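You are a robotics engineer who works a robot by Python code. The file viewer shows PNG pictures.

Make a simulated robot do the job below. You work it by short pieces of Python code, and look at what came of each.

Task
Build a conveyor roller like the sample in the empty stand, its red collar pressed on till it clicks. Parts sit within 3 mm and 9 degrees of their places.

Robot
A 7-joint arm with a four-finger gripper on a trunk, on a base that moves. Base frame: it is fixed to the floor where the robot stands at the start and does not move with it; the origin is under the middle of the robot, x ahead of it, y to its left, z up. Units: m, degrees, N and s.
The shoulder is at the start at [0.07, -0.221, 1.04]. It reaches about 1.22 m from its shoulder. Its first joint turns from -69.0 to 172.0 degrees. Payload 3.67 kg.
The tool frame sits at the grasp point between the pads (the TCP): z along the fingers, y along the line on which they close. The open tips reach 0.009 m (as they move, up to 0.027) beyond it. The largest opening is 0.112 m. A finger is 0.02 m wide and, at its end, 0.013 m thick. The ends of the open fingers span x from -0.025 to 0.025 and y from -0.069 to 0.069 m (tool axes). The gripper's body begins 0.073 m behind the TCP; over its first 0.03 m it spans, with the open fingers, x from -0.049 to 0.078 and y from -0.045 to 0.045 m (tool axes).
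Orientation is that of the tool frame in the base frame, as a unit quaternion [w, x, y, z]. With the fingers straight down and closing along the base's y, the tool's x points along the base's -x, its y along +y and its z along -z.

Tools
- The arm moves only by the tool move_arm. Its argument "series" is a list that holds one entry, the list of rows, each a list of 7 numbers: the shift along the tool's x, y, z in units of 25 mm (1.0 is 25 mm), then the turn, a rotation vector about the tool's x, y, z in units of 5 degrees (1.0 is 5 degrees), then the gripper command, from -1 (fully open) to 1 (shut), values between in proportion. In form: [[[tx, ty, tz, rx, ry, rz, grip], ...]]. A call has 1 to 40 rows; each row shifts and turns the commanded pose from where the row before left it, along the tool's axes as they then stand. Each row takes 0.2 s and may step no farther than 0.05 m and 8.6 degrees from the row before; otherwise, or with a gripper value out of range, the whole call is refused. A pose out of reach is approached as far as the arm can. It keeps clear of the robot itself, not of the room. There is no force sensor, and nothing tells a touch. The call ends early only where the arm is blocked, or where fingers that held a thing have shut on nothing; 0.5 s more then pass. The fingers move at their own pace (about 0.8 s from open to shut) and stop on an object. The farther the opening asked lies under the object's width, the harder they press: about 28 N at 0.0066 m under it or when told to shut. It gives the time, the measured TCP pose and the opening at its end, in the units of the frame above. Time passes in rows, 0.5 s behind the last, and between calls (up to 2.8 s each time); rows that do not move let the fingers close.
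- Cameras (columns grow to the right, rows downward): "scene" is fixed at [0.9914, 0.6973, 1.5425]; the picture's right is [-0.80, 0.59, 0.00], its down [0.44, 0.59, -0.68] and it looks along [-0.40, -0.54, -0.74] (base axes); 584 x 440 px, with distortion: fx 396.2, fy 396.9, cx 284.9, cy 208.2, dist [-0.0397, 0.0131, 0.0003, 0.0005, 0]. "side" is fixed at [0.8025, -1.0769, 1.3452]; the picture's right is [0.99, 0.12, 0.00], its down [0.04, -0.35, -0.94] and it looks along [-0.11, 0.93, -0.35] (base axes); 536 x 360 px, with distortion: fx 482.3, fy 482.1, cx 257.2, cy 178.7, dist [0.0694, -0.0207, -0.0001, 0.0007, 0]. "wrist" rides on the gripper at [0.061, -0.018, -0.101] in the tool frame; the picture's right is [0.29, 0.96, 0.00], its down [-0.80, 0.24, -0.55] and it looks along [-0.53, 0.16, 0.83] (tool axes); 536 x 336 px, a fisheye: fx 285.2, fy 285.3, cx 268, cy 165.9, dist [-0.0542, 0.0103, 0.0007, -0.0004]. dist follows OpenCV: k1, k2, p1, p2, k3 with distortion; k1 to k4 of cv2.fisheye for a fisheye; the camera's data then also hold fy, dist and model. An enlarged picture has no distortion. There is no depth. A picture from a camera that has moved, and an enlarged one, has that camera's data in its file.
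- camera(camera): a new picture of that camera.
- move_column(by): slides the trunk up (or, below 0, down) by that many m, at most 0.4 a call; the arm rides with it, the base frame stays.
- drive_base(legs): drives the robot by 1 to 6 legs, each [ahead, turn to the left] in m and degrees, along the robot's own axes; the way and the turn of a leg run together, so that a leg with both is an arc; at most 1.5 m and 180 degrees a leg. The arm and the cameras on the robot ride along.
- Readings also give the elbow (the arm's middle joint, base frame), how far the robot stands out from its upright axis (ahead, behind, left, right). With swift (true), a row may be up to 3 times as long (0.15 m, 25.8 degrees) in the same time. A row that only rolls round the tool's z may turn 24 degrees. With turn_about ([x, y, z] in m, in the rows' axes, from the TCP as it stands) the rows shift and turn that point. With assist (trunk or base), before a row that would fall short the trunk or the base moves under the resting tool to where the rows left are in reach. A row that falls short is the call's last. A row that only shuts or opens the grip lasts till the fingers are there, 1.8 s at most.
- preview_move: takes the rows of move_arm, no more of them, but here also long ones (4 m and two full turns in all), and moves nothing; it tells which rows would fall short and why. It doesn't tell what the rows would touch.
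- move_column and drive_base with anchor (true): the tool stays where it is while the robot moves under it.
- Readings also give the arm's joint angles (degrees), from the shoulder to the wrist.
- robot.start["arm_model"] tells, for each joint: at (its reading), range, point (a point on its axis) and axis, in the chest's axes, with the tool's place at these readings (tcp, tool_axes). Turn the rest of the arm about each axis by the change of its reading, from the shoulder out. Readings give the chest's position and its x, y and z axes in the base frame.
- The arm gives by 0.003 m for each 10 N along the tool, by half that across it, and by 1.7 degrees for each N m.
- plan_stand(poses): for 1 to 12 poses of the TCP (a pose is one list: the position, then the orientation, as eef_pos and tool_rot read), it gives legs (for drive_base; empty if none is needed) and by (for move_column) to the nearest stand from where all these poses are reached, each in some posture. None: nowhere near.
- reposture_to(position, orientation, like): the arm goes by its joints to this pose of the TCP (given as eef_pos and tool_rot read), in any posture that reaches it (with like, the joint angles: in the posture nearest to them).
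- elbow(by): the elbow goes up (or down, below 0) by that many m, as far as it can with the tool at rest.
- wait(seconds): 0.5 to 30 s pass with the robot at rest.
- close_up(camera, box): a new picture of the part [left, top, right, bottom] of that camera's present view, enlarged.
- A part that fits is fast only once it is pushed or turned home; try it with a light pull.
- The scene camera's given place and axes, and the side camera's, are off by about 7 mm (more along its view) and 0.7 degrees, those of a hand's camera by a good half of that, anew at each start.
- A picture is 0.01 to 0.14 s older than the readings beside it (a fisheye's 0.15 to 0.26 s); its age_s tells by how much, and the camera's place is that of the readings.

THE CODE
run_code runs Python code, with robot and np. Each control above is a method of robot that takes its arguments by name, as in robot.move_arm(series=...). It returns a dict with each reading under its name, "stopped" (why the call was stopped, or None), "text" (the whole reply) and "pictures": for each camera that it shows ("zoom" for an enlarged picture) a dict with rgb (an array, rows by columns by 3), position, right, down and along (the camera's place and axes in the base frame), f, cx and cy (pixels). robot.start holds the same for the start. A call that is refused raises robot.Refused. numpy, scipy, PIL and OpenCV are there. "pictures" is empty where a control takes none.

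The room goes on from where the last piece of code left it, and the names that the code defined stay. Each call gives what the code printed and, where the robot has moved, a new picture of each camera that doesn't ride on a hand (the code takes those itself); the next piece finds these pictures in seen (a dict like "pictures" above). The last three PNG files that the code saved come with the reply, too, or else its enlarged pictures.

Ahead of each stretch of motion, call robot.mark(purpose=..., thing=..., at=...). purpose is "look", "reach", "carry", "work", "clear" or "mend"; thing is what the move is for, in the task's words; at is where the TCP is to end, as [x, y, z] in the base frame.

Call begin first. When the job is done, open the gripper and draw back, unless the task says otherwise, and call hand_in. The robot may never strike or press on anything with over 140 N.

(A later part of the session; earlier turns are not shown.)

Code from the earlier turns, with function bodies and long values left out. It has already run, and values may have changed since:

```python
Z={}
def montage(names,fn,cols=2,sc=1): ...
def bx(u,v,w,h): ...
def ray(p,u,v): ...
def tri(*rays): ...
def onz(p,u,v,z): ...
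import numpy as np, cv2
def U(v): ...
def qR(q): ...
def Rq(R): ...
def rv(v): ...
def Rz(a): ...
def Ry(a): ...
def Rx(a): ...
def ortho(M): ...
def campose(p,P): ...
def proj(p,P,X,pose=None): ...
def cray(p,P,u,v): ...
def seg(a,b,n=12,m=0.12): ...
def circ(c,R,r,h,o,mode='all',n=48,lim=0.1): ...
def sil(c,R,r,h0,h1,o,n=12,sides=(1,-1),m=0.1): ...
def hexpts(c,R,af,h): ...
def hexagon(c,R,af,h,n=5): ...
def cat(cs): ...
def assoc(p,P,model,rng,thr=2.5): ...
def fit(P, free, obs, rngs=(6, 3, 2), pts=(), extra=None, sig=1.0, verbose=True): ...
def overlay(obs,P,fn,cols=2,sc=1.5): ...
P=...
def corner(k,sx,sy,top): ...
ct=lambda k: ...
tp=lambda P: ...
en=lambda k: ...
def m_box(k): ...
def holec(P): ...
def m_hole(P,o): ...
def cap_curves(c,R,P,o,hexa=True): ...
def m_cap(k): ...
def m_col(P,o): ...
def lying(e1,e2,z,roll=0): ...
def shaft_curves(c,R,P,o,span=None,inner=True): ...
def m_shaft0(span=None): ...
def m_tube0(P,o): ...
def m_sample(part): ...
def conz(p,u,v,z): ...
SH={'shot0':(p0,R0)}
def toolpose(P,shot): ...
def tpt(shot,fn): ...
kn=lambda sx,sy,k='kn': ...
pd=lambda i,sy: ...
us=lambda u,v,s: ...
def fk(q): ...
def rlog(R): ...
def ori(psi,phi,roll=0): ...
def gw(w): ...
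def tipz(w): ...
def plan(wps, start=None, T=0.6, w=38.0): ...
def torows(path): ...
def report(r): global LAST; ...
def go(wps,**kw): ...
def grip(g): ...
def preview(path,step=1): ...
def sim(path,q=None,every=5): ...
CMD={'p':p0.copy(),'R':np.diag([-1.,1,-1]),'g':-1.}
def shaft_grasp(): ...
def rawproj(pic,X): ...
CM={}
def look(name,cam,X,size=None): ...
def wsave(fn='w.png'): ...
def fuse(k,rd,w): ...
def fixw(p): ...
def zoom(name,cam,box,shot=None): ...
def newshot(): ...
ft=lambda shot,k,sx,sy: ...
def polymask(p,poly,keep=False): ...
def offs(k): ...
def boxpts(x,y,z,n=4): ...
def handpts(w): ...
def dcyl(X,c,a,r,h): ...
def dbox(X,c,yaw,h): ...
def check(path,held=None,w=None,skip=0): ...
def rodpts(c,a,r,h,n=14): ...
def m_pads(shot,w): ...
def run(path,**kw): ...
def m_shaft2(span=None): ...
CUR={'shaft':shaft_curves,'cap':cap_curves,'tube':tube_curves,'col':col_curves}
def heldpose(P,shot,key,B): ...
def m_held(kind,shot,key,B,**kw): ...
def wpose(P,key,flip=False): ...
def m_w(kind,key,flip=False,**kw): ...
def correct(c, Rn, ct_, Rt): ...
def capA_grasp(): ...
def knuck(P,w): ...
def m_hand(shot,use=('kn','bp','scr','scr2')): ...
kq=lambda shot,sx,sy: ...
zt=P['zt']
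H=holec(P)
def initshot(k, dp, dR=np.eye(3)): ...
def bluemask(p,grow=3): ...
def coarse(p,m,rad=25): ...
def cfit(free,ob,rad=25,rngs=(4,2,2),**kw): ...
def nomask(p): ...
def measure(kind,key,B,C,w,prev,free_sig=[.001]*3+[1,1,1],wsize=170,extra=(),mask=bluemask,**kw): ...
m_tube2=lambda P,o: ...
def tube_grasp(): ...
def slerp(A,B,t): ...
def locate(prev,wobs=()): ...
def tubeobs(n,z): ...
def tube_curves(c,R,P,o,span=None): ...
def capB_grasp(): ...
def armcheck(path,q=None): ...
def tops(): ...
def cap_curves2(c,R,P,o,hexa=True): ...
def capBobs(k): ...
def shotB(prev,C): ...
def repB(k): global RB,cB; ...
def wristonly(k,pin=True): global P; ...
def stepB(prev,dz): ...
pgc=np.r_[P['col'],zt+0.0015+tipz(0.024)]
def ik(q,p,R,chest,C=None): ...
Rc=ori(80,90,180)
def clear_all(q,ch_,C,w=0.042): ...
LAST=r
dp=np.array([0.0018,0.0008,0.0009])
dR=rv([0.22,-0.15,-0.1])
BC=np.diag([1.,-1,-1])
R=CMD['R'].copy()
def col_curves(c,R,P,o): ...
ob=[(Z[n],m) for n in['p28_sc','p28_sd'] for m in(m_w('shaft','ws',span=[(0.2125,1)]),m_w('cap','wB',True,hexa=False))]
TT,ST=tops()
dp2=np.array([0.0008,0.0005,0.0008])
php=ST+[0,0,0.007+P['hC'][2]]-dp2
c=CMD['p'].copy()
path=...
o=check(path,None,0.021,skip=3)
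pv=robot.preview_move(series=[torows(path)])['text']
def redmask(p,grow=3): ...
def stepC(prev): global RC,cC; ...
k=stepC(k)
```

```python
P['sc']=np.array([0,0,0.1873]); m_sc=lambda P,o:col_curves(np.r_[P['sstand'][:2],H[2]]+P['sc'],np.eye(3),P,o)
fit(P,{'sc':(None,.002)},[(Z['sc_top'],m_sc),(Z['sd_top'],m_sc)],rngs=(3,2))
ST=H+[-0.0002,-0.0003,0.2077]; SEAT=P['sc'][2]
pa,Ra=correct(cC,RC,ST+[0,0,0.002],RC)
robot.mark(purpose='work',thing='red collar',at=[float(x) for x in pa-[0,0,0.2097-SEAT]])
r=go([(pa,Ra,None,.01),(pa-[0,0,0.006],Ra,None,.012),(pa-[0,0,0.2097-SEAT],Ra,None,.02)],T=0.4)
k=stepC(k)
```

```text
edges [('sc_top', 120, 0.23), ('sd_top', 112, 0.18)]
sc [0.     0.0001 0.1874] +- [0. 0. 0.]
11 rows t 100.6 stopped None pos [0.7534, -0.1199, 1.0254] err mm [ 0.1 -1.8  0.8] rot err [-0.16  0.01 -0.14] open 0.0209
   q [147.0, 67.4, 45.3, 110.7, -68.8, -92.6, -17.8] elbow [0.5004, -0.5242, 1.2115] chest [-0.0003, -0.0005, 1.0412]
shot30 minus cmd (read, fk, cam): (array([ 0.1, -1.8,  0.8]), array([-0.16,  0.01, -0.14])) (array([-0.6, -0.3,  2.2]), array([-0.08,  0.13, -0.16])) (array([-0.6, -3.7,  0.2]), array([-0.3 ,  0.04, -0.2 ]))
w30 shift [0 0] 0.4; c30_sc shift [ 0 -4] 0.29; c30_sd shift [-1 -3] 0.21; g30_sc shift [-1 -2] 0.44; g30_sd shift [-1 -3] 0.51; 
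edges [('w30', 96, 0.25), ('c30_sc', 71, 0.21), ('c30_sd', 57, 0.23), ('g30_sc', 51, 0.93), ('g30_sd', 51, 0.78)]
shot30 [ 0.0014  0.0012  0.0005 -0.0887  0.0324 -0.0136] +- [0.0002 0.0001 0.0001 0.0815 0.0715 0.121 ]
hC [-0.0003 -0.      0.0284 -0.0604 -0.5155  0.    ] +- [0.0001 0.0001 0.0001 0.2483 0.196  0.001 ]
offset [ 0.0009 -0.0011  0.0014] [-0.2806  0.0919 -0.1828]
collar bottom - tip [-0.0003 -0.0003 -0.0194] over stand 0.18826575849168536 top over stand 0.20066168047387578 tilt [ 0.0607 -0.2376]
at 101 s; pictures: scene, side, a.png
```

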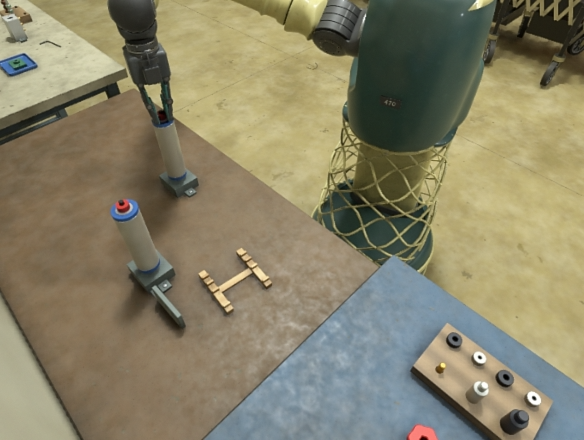

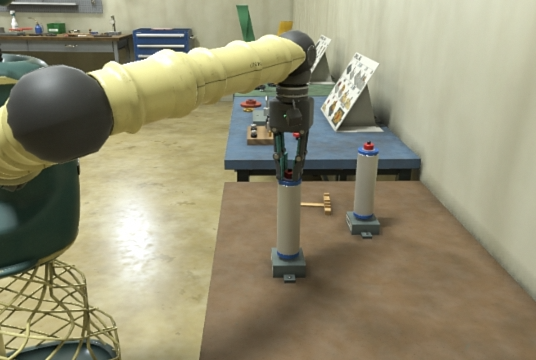

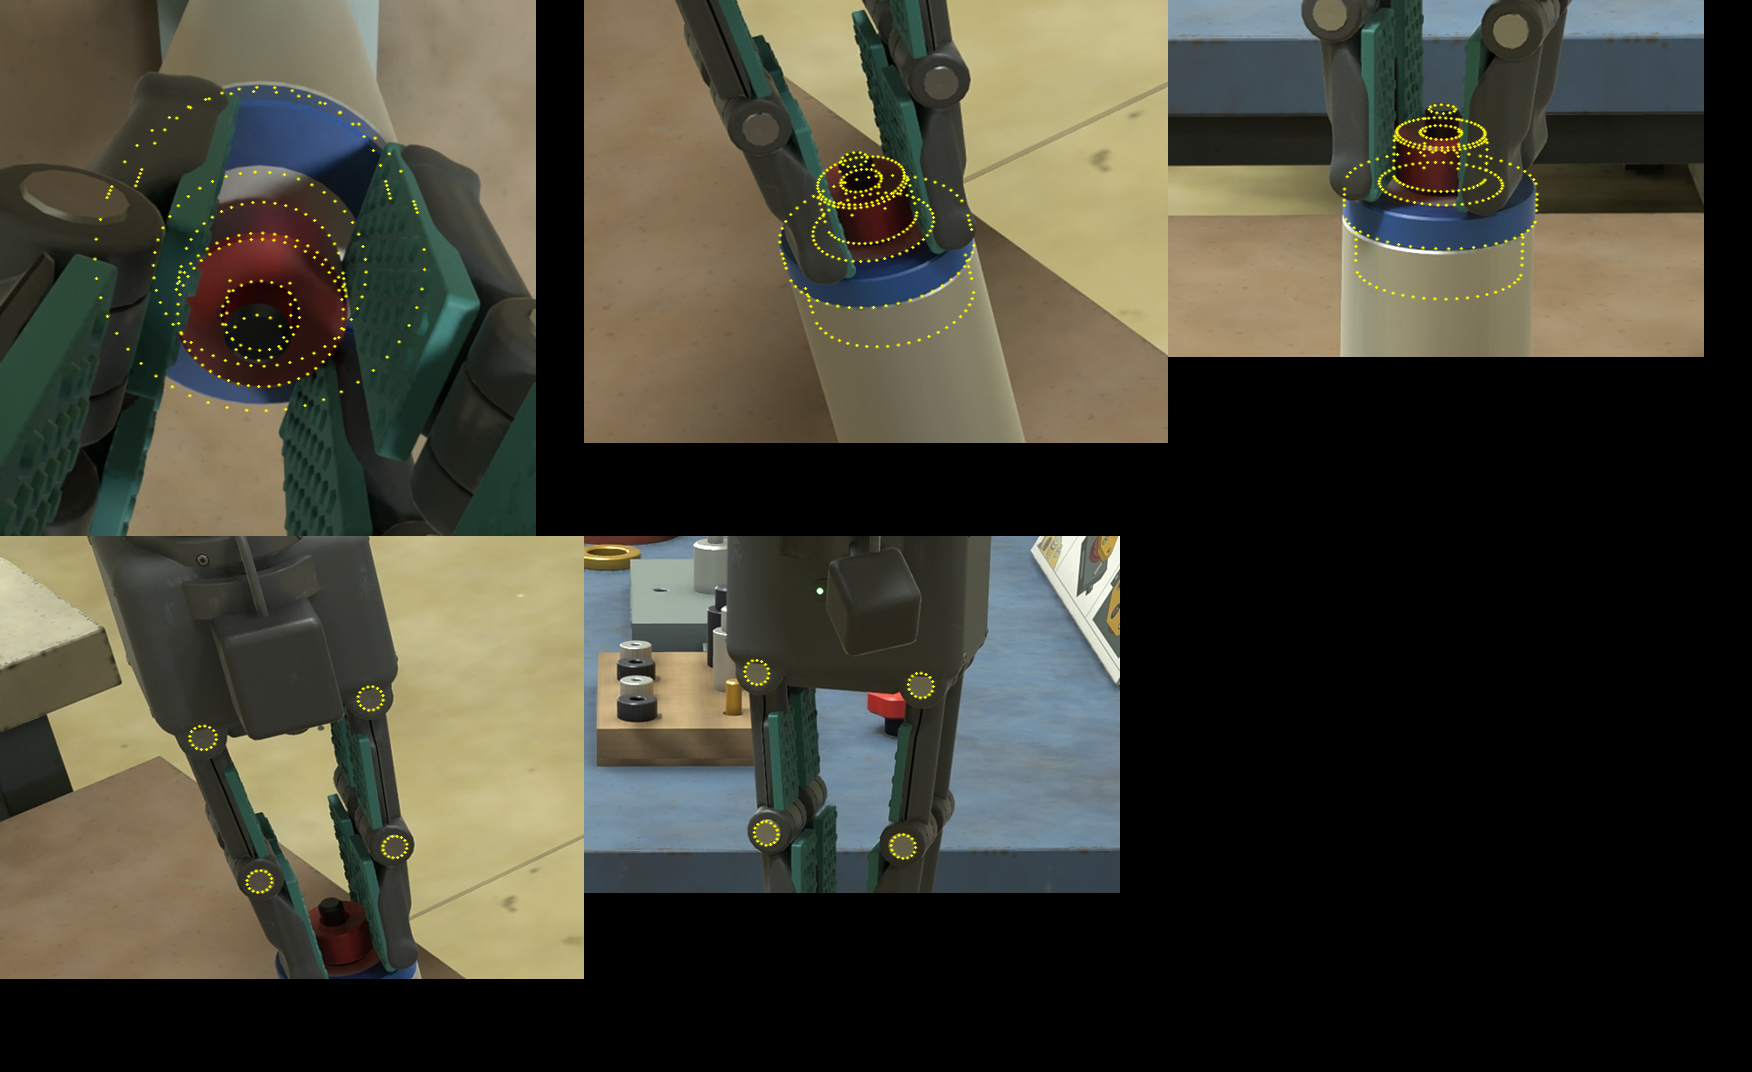

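```python
pseat=CMD['p'].copy()
r=go([(pseat-[0,0,0.009],CMD['R'],None,.01)],T=0.4)
dp_,dR_=offs(k)
def stepC2(dz):
    global cC,RC
    CM['tmp']=(np.zeros(3),np.eye(3)); SH['tmp']=(dp_+[0,0,dz],dR_); P['tmp']=np.zeros(6)
    k,cC,RC=measure('col','hC',BC,H+[0,0,.19],LAST['opening'],'tmp',free_sig=[.0003,.0003,.002,.5,.5,1e-3],wsize=150,extra=[m_w('cap','wB',True,hexa=False)],mask=redmask)
    print('collar bottom - tip',cC-ST,'over stand',cC[2]-H[2],'tilt',np.degrees(RC[:2,2])); return k
k=stepC2(LAST['eef_pos'][2]-CMD['p'][2]-0.0008)
```

```text
7 rows t 102.0 stopped None pos [0.7529, -0.1171, 1.0254] err mm [-0.4  1.   9.8] rot err [-0.26 -0.22 -0.14] open 0.0209
   q [147.0, 67.4, 45.1, 111.1, -69.2, -92.2, -17.6] elbow [0.4995, -0.5257, 1.2124] chest [-0.0011, 0.0003, 1.0409]
shot31 minus cmd (read, fk, cam): (array([-0.4,  1. ,  9.8]), array([-0.26, -0.22, -0.14])) (array([-2.1,  1.6,  9. ]), array([-0.19, -0.28, -0.08])) (array([-1.8, -0.5,  7.5]), array([-0.2 , -0.51, -0.14]))
w31 shift [-1  0] 0.37; c31_sc shift [7 5] 0.22; c31_sd shift [-3  2] 0.18; g31_sc shift [7 4] 0.39; g31_sd shift [-5  2] 0.49; 
edges [('w31', 94, 0.19), ('c31_sc', 71, 0.21), ('c31_sd', 57, 0.25), ('g31_sc', 53, 0.77), ('g31_sd', 53, 0.83)]
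shot31 [ 0.0012 -0.0001  0.0007 -0.0317  0.011  -0.0206] +- [0.0002 0.0001 0.0001 0.0808 0.0666 0.1159]
hC [-0.0002 -0.      0.0284 -0.0262 -0.4219  0.    ] +- [0.0001 0.0001 0.0001 0.2607 0.2123 0.001 ]
offset [-0.0003  0.0004  0.0093] [-0.248  -0.3408 -0.1414]
collar bottom - tip [-0.0012  0.0011 -0.0205] over stand 0.18724254033735388 tilt [-0.3889 -0.1715]
at 102 s; pictures: scene, side, a.png
```

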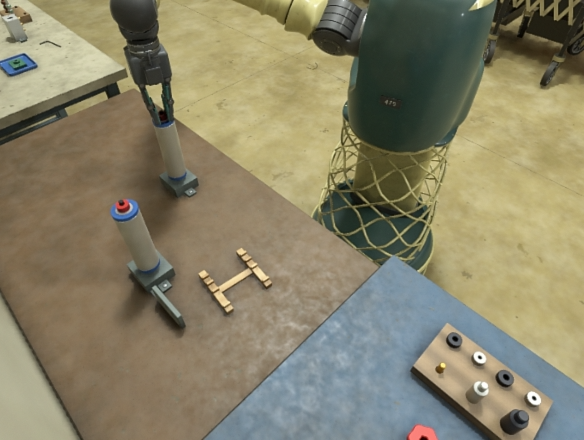

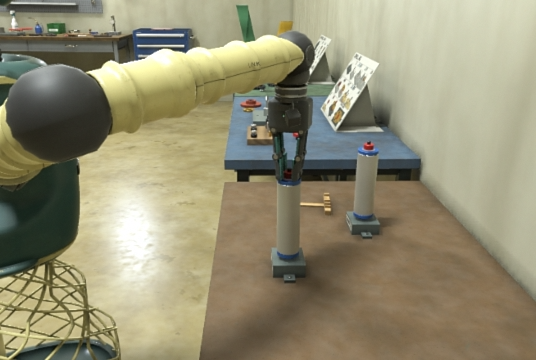

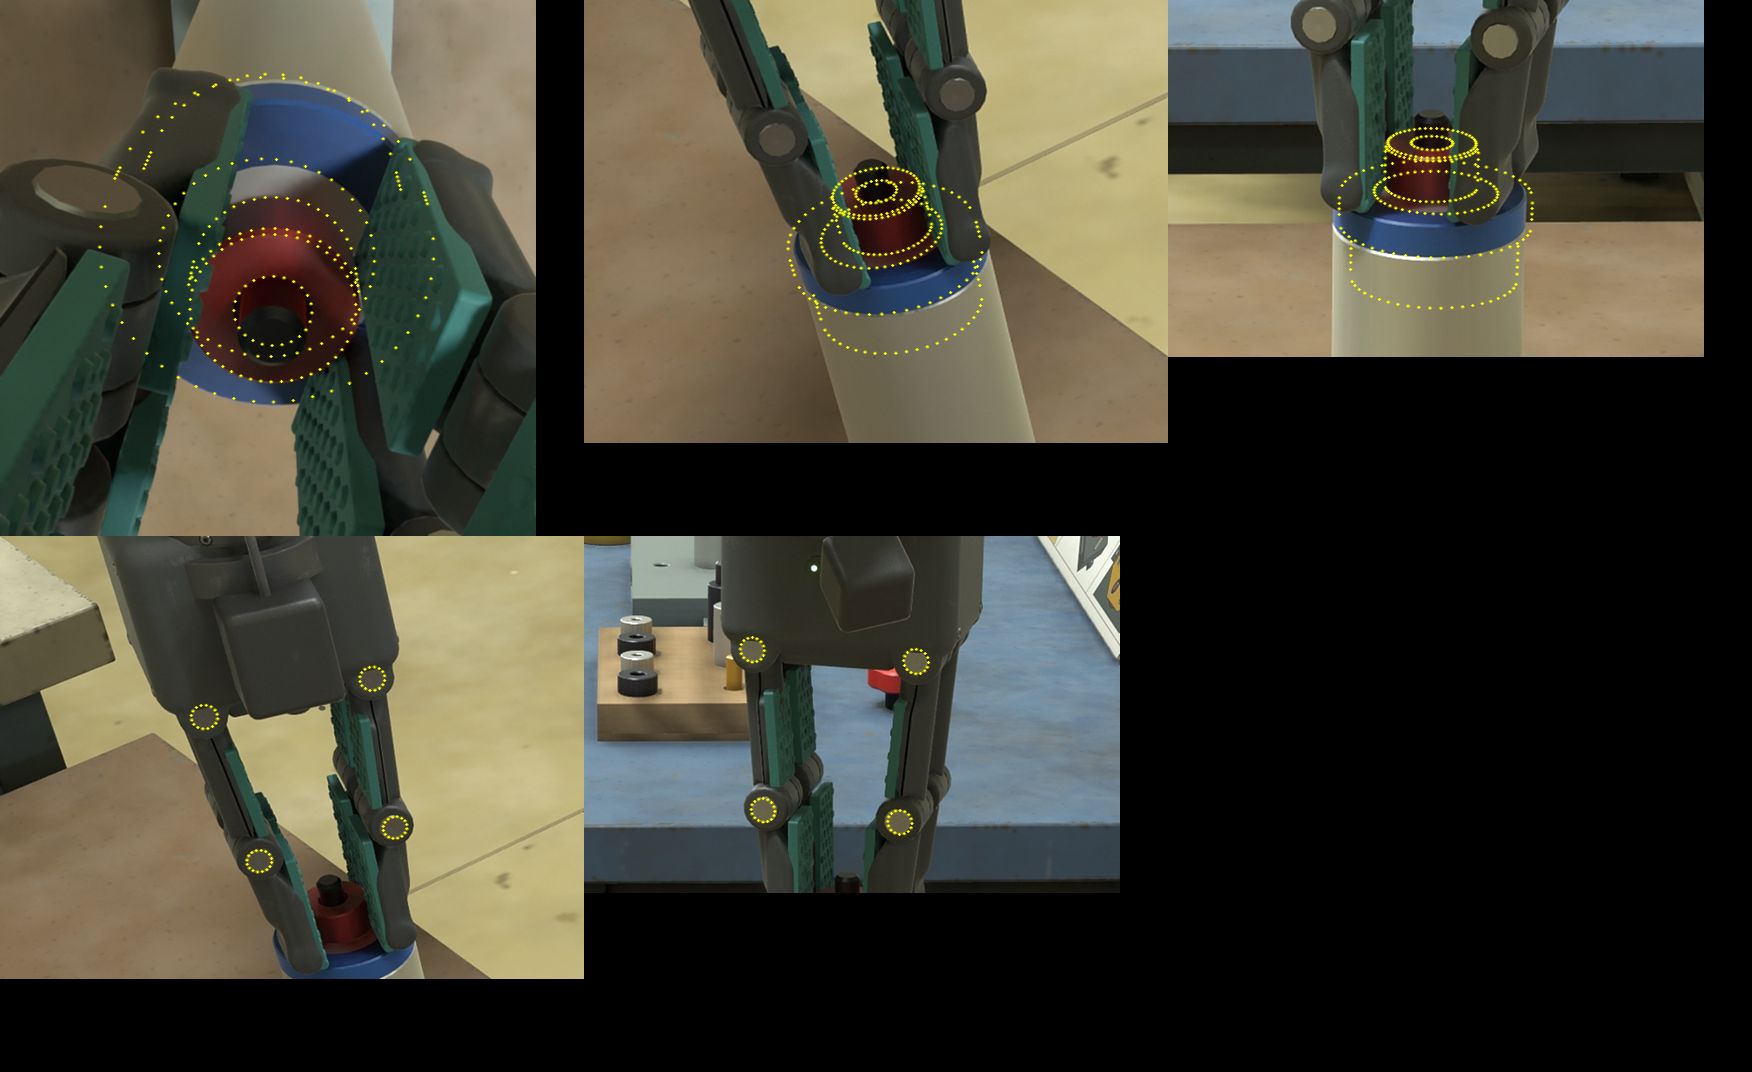

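```python
robot.mark(purpose='work',thing='red collar',at=[float(x) for x in pseat+[0,0,0.004]])
r=go([(pseat+[0,0,0.004],CMD['R'],None,.014)],T=0.4)
k=stepC2(LAST['eef_pos'][2]-CMD['p'][2]-0.0008)
def capstate(k):
    n=k[4:]; look('b%s_sc'%n,'scene',H+[0,0,.02]); look('b%s_sd'%n,'side',H+[0,0,.02])
    mb=lambda P,o:(lambda c,R:[circ(c,R,0.025,0.0004,o,'near')]+sil(c,R,.025,0,.06,o))(*wpose(P,'wA'))
    mt=lambda P,o:(lambda c,R:[circ(c,R,0.025,0.0084,o,'near')]+sil(c,R,.025,0.002,.05,o))(*wpose(P,'wB',True))
    ob=[(Z['b%s_%s'%(n,s)],mb) for s in('sc','sd')]+[(nomask(Z['c%s_%s'%(n,s)]),mt) for s in('sc','sd')]
    cfit({'wA':(None,[.001,.001,.003,.3,.3,.01]),'wB':(None,[.002,.002,.003,.3,.3,.01])},ob); overlay(ob,P,'b.png',2,1.3)
capstate(k); print('collar over cap',cC[2]-H[2]-P['wB'][2])
```

```text
7 rows t 103.7 stopped None pos [0.7538, -0.1182, 1.0281] err mm [ 0.5 -0.1 -0.5] rot err [-0.07  0.09 -0.14] open 0.0209
   q [147.4, 67.1, 45.0, 110.6, -68.6, -92.6, -17.8] elbow [0.497, -0.524, 1.2172] chest [0.0007, -0.0017, 1.0398]
shot32 minus cmd (read, fk, cam): (array([ 0.5, -0.1, -0.5]), array([-0.07,  0.09, -0.14])) (array([ 0.4, -0.9, -0.9]), array([-0.17,  0.07, -0.19])) (array([-0.5,  0. , -2.5]), array([-0.21,  0.07, -0.2 ]))
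w32 shift [0 0] 0.38; c32_sc shift [0 5] 0.24; c32_sd shift [3 2] 0.18; g32_sc shift [0 5] 0.39; g32_sd shift [2 3] 0.52; 
edges [('w32', 94, 0.18), ('c32_sc', 70, 0.21), ('c32_sd', 55, 0.22), ('g32_sc', 51, 0.86), ('g32_sd', 51, 0.79)]
shot32 [ 0.0013  0.      0.0005 -0.0079 -0.0183 -0.0381] +- [0.0002 0.0001 0.0001 0.0792 0.0696 0.1158]
hC [-0.0002 -0.      0.0283 -0.0058 -0.4833  0.    ] +- [0.0001 0.0001 0.0001 0.254  0.1924 0.001 ]
offset [ 0.0014 -0.0002 -0.001 ] [-0.1663  0.0589 -0.2153]
collar bottom - tip [ 0.0003  0.0005 -0.0176] over stand 0.190076692589919 tilt [-0.0207 -0.3105]
b32_sc shift [-2 -6] 0.61; b32_sd shift [ 0 -9] 0.69; c32_sc shift [-3 -8] 0.72; c32_sd shift [-1 -9] 0.72; 
edges [('b32_sc', 45, 0.2), ('b32_sd', 46, 0.25), ('c32_sc', 45, 0.22), ('c32_sd', 46, 0.3)]
wA [-0.0002 -0.0003  0.0108  0.0438 -0.1286  0.    ] +- [0.0001 0.0002 0.0001 0.2717 0.1537 0.01  ]
wB [-0.0002 -0.0003  0.1889 -0.0176  0.1076  0.622 ] +- [0.0001 0.0001 0.0001 0.2052 0.1273 0.01  ]
collar over cap 0.0012048545282009049
at 104 s; pictures: scene, side, a.png, b.png
```

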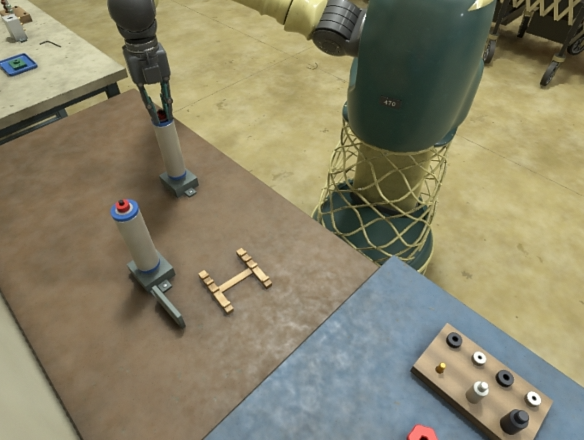

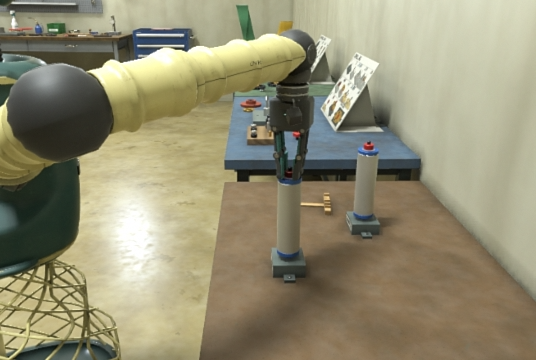

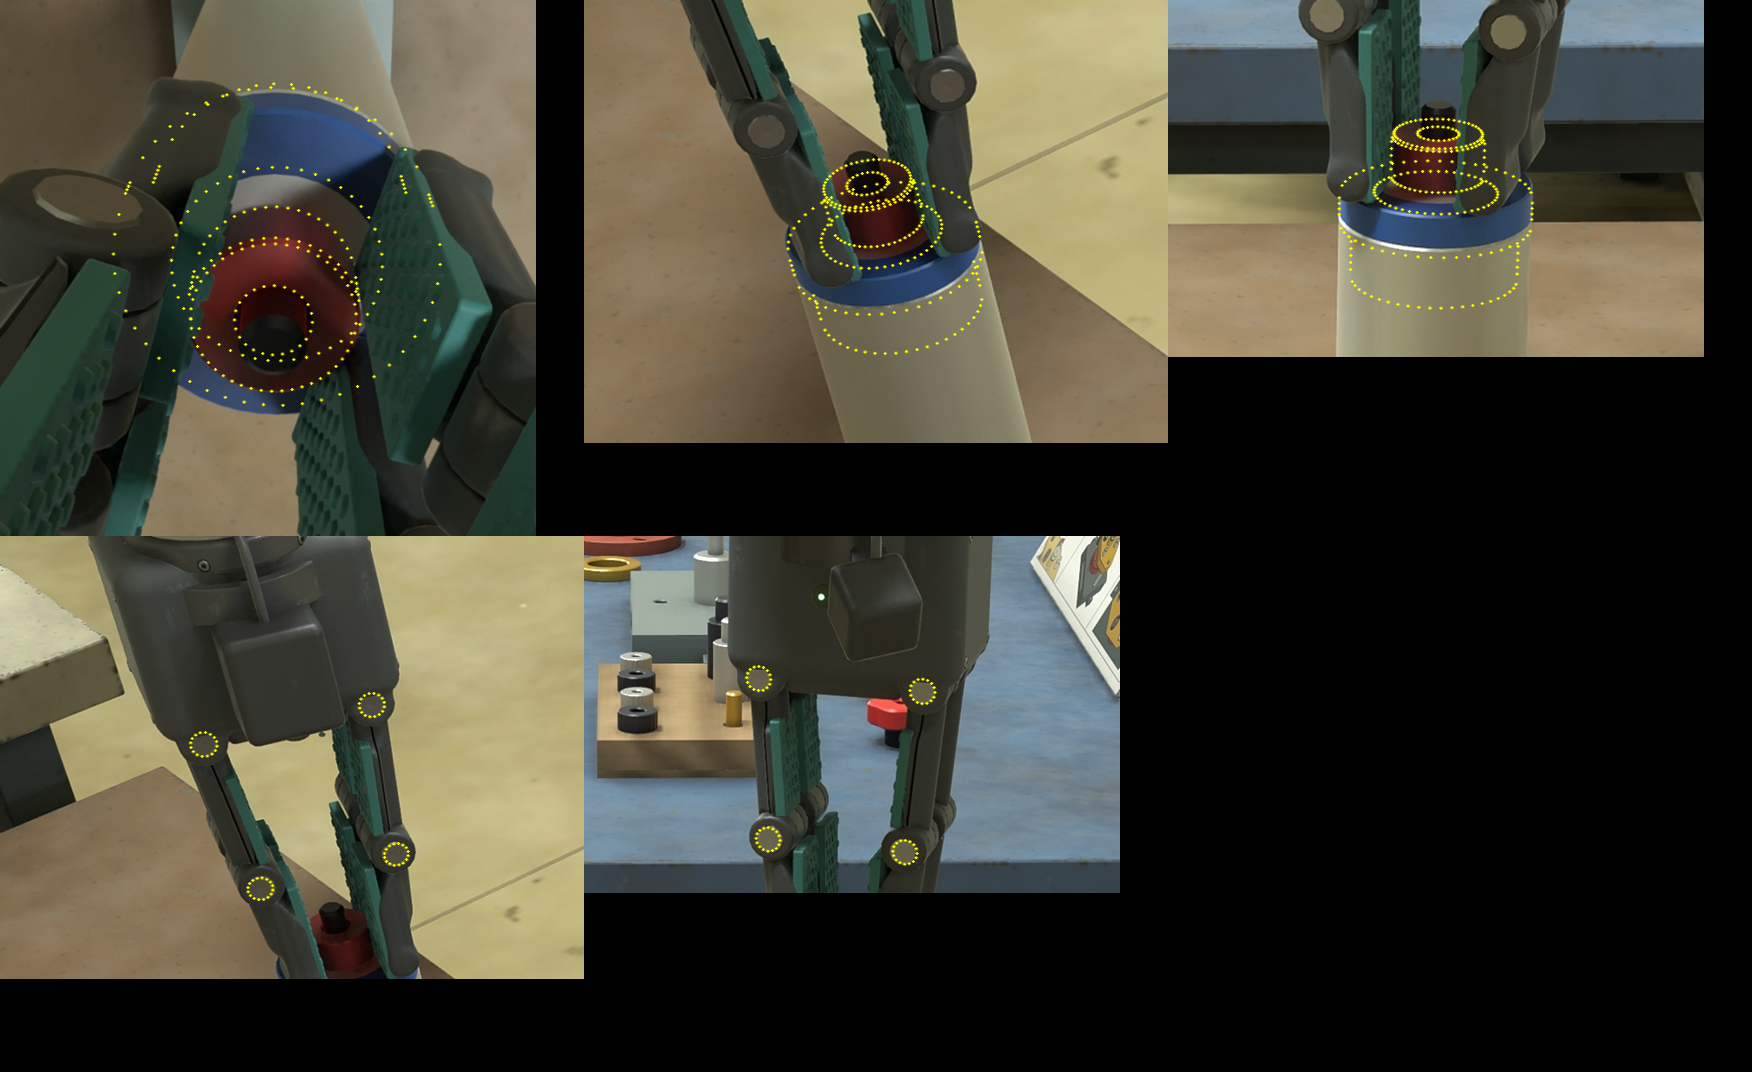

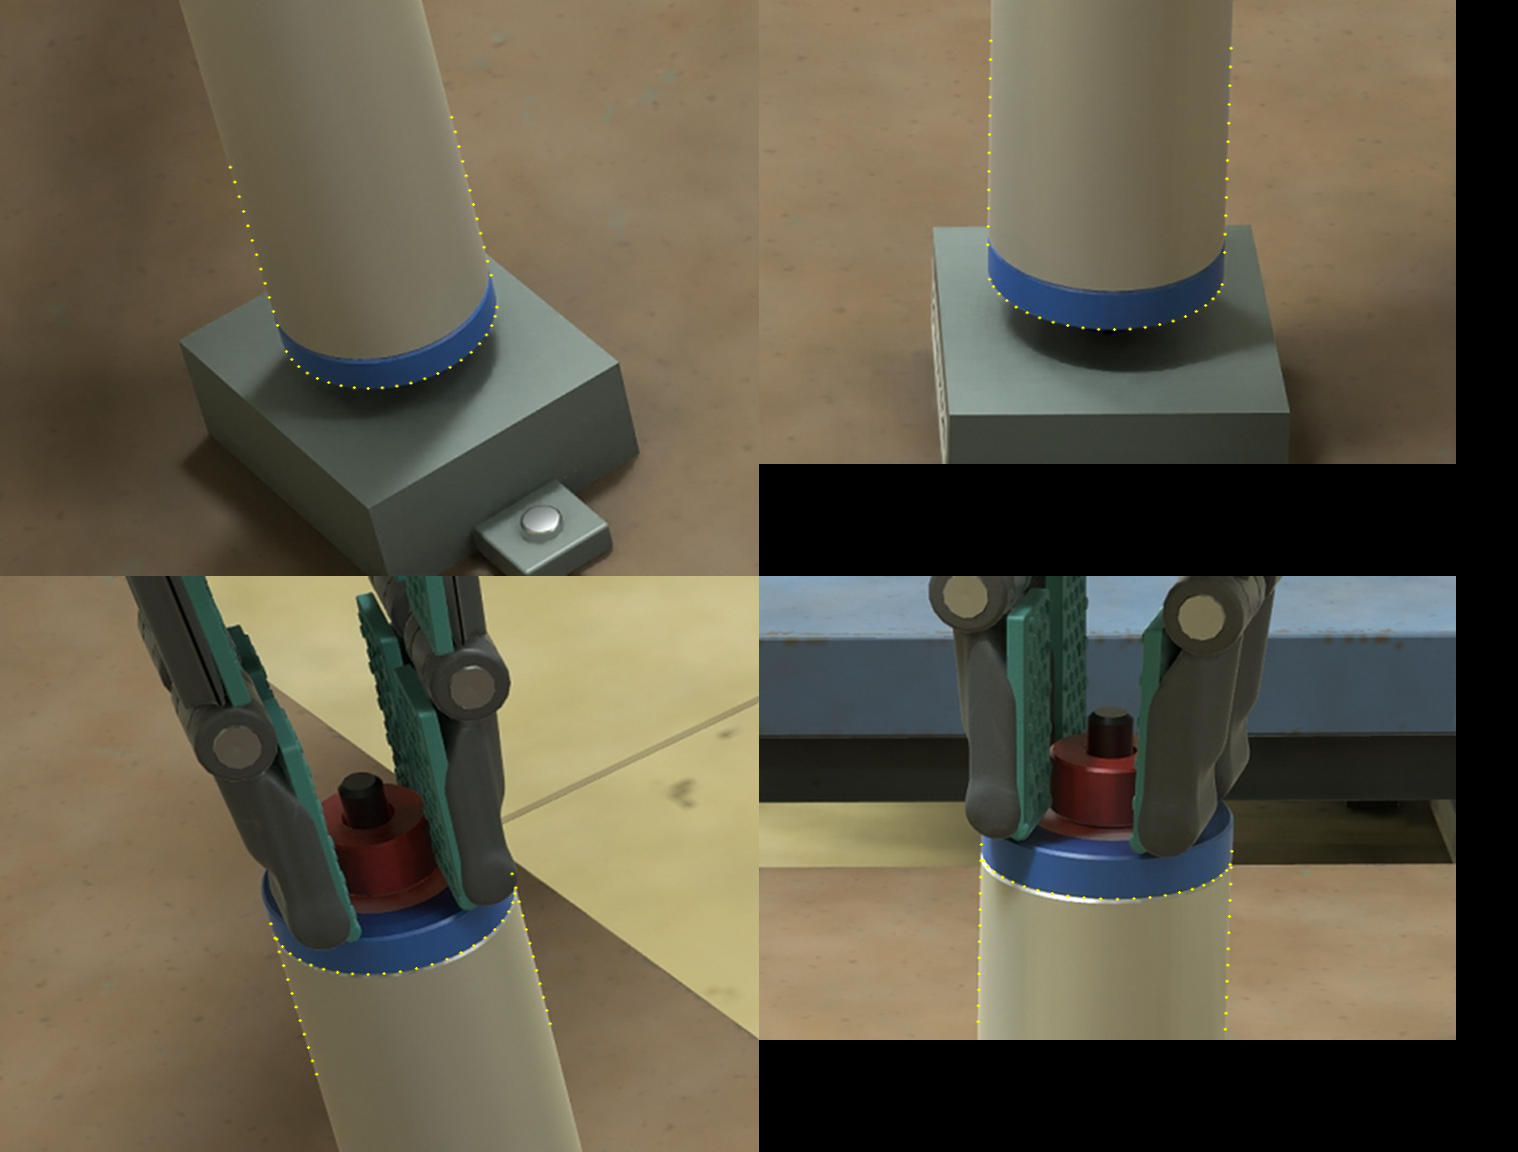

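```python
R=CMD['R'].copy(); c=pseat-[0,0,0.001]
robot.mark(purpose='work',thing='red collar',at=[float(x) for x in c]); r=go([(c,R,None,.012)],T=0.4)
pe=c+[-0.09,0.03,0.11]
path=[(c,R,gw(0.05))]*2+plan([(c+[0,0,0.05],R,gw(0.07),.08),(pe,R,-1.0,.14)],start=(c,R,gw(0.05)),T=0.5); sim(path); pv=robot.preview_move(series=[torows(path)])['text']; print(pv); assert 'every row' in pv
robot.mark(purpose='clear',thing='red collar',at=[float(x) for x in pe]); r=run(path)
L=[look('f_sct','scene',H+[0,0,.185]),look('f_sdt','side',H+[0,0,.185]),look('f_scb','scene',H+[0,0,.02]),look('f_sdb','side',H+[0,0,.02])]
P['wA'][2]=0.0081; P['wB'][2]=0.1863; P['wC']=np.array([0,0,0.1874,0,0,0.])
mb=lambda P,o:(lambda c,R:[circ(c,R,0.025,0.0004,o,'near')]+sil(c,R,.025,0,.06,o))(*wpose(P,'wA'))
ob=[(p,m) for p in L[:2] for m in(m_w('col','wC'),m_w('cap','wB',True,hexa=False))]+[(p,mb) for p in L[2:]]
cfit({k_:(None,[.002,.002,.002,1,1,.01]) for k_ in['wA','wB','wC']},ob); print('sample',P['samp'],P['sc'])
montage(['f_sct','sc_top','f_sdt','sd_top','f_sdb','sd_bot'],'a.png',2)
```

```text
5 rows t 105.1 stopped None pos [0.7534, -0.1185, 1.025] err mm [ 0.1 -0.4  1.4] rot err [ 0.01  0.16 -0.07] open 0.0209
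   q [147.3, 67.4, 44.8, 110.8, -68.8, -92.3, -17.9] elbow [0.4969, -0.5257, 1.2156] chest [0.0002, -0.0017, 1.0399]
4 [ 0.753 -0.118  1.05 ] [148.  66.  46. 109. -67. -94. -18.] [ 0.5  -0.52  1.22] 
9 [ 0.68  -0.094  1.123] [155.  65.  49. 114. -60. -99. -11.] [ 0.48 -0.52  1.25] 
11 [ 0.663 -0.088  1.134] [156.  64.  50. 115. -59. -99. -10.] [ 0.48 -0.52  1.26] 
every row is in reach
12 rows t 108.2 stopped None pos [0.6624, -0.0891, 1.1333] err mm [-0.9 -1.  -0.3] rot err [ 0.09  0.07 -0.23] open 0.112
   q [155.4, 64.5, 50.6, 115.4, -58.6, -99.6, -9.2] elbow [0.4773, -0.5202, 1.2573] chest [0.0002, -0.0015, 1.0395]
f_sct shift [0 0] 0.57; f_sct shift [-1  0] 0.48; f_sdt shift [0 1] 0.55; f_sdt shift [0 0] 0.49; f_scb shift [0 1] 0.6; f_sdb shift [0 0] 0.62; 
edges [('f_sct', 110, 0.3), ('f_sct', 93, 0.22), ('f_sdt', 113, 0.28), ('f_sdt', 90, 0.26), ('f_scb', 46, 0.26), ('f_sdb', 46, 0.23)]
wA [-0.0002 -0.0003  0.0081  0.1726  0.0126  0.    ] +- [0.0001 0.0003 0.0001 0.5694 0.2061 0.01  ]
wB [-0.0002 -0.0003  0.1863  0.1349  0.0909  0.622 ] +- [0.     0.0001 0.     0.1522 0.1535 0.01  ]
wC [-0.     -0.0001  0.1873  0.0066  0.0783  0.    ] +- [0.0001 0.0001 0.     0.2375 0.2427 0.01  ]
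sample [0.0082 0.1866 0.1867 0.2078] [0.     0.0001 0.1874]
a.png [('f_sct', (443, 584, 3)), ('sc_top', (443, 584, 3)), ('f_sdt', (357, 536, 3)), ('sd_top', (357, 536, 3)), ('f_sdb', (357, 536, 3)), ('sd_bot', (357, 536, 3))]
at 108 s; pictures: scene, side, a.png
```

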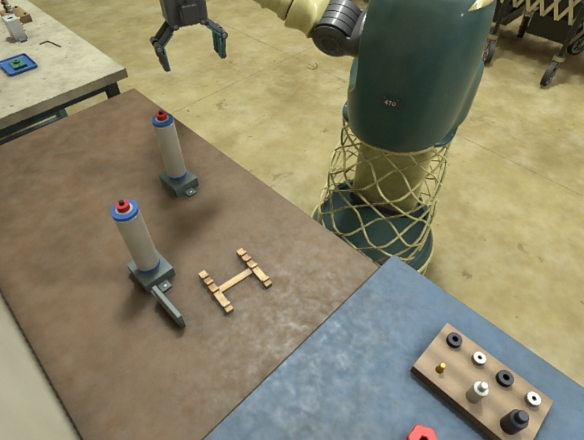

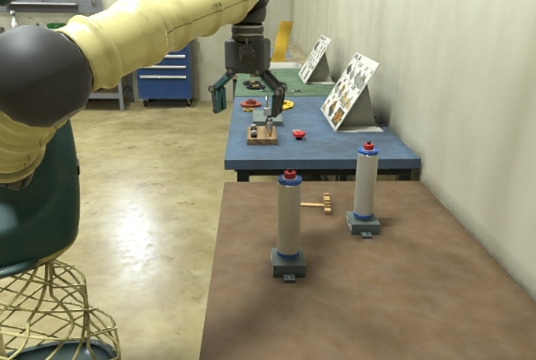

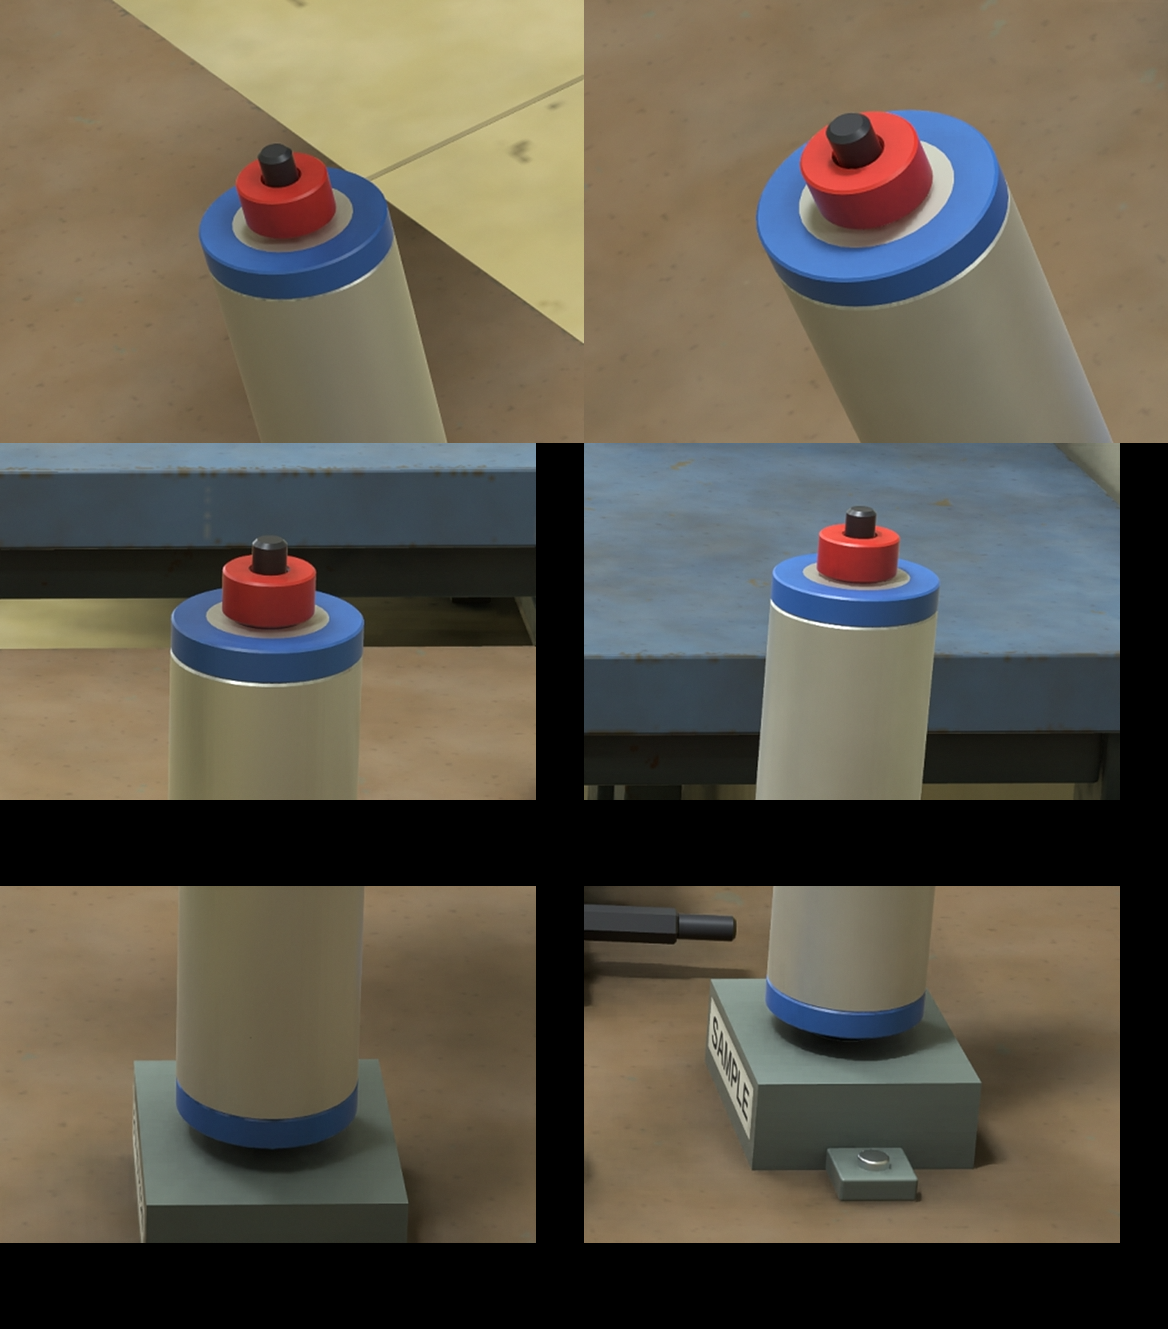

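Request:
hand_in()

```text
Handed in.
```

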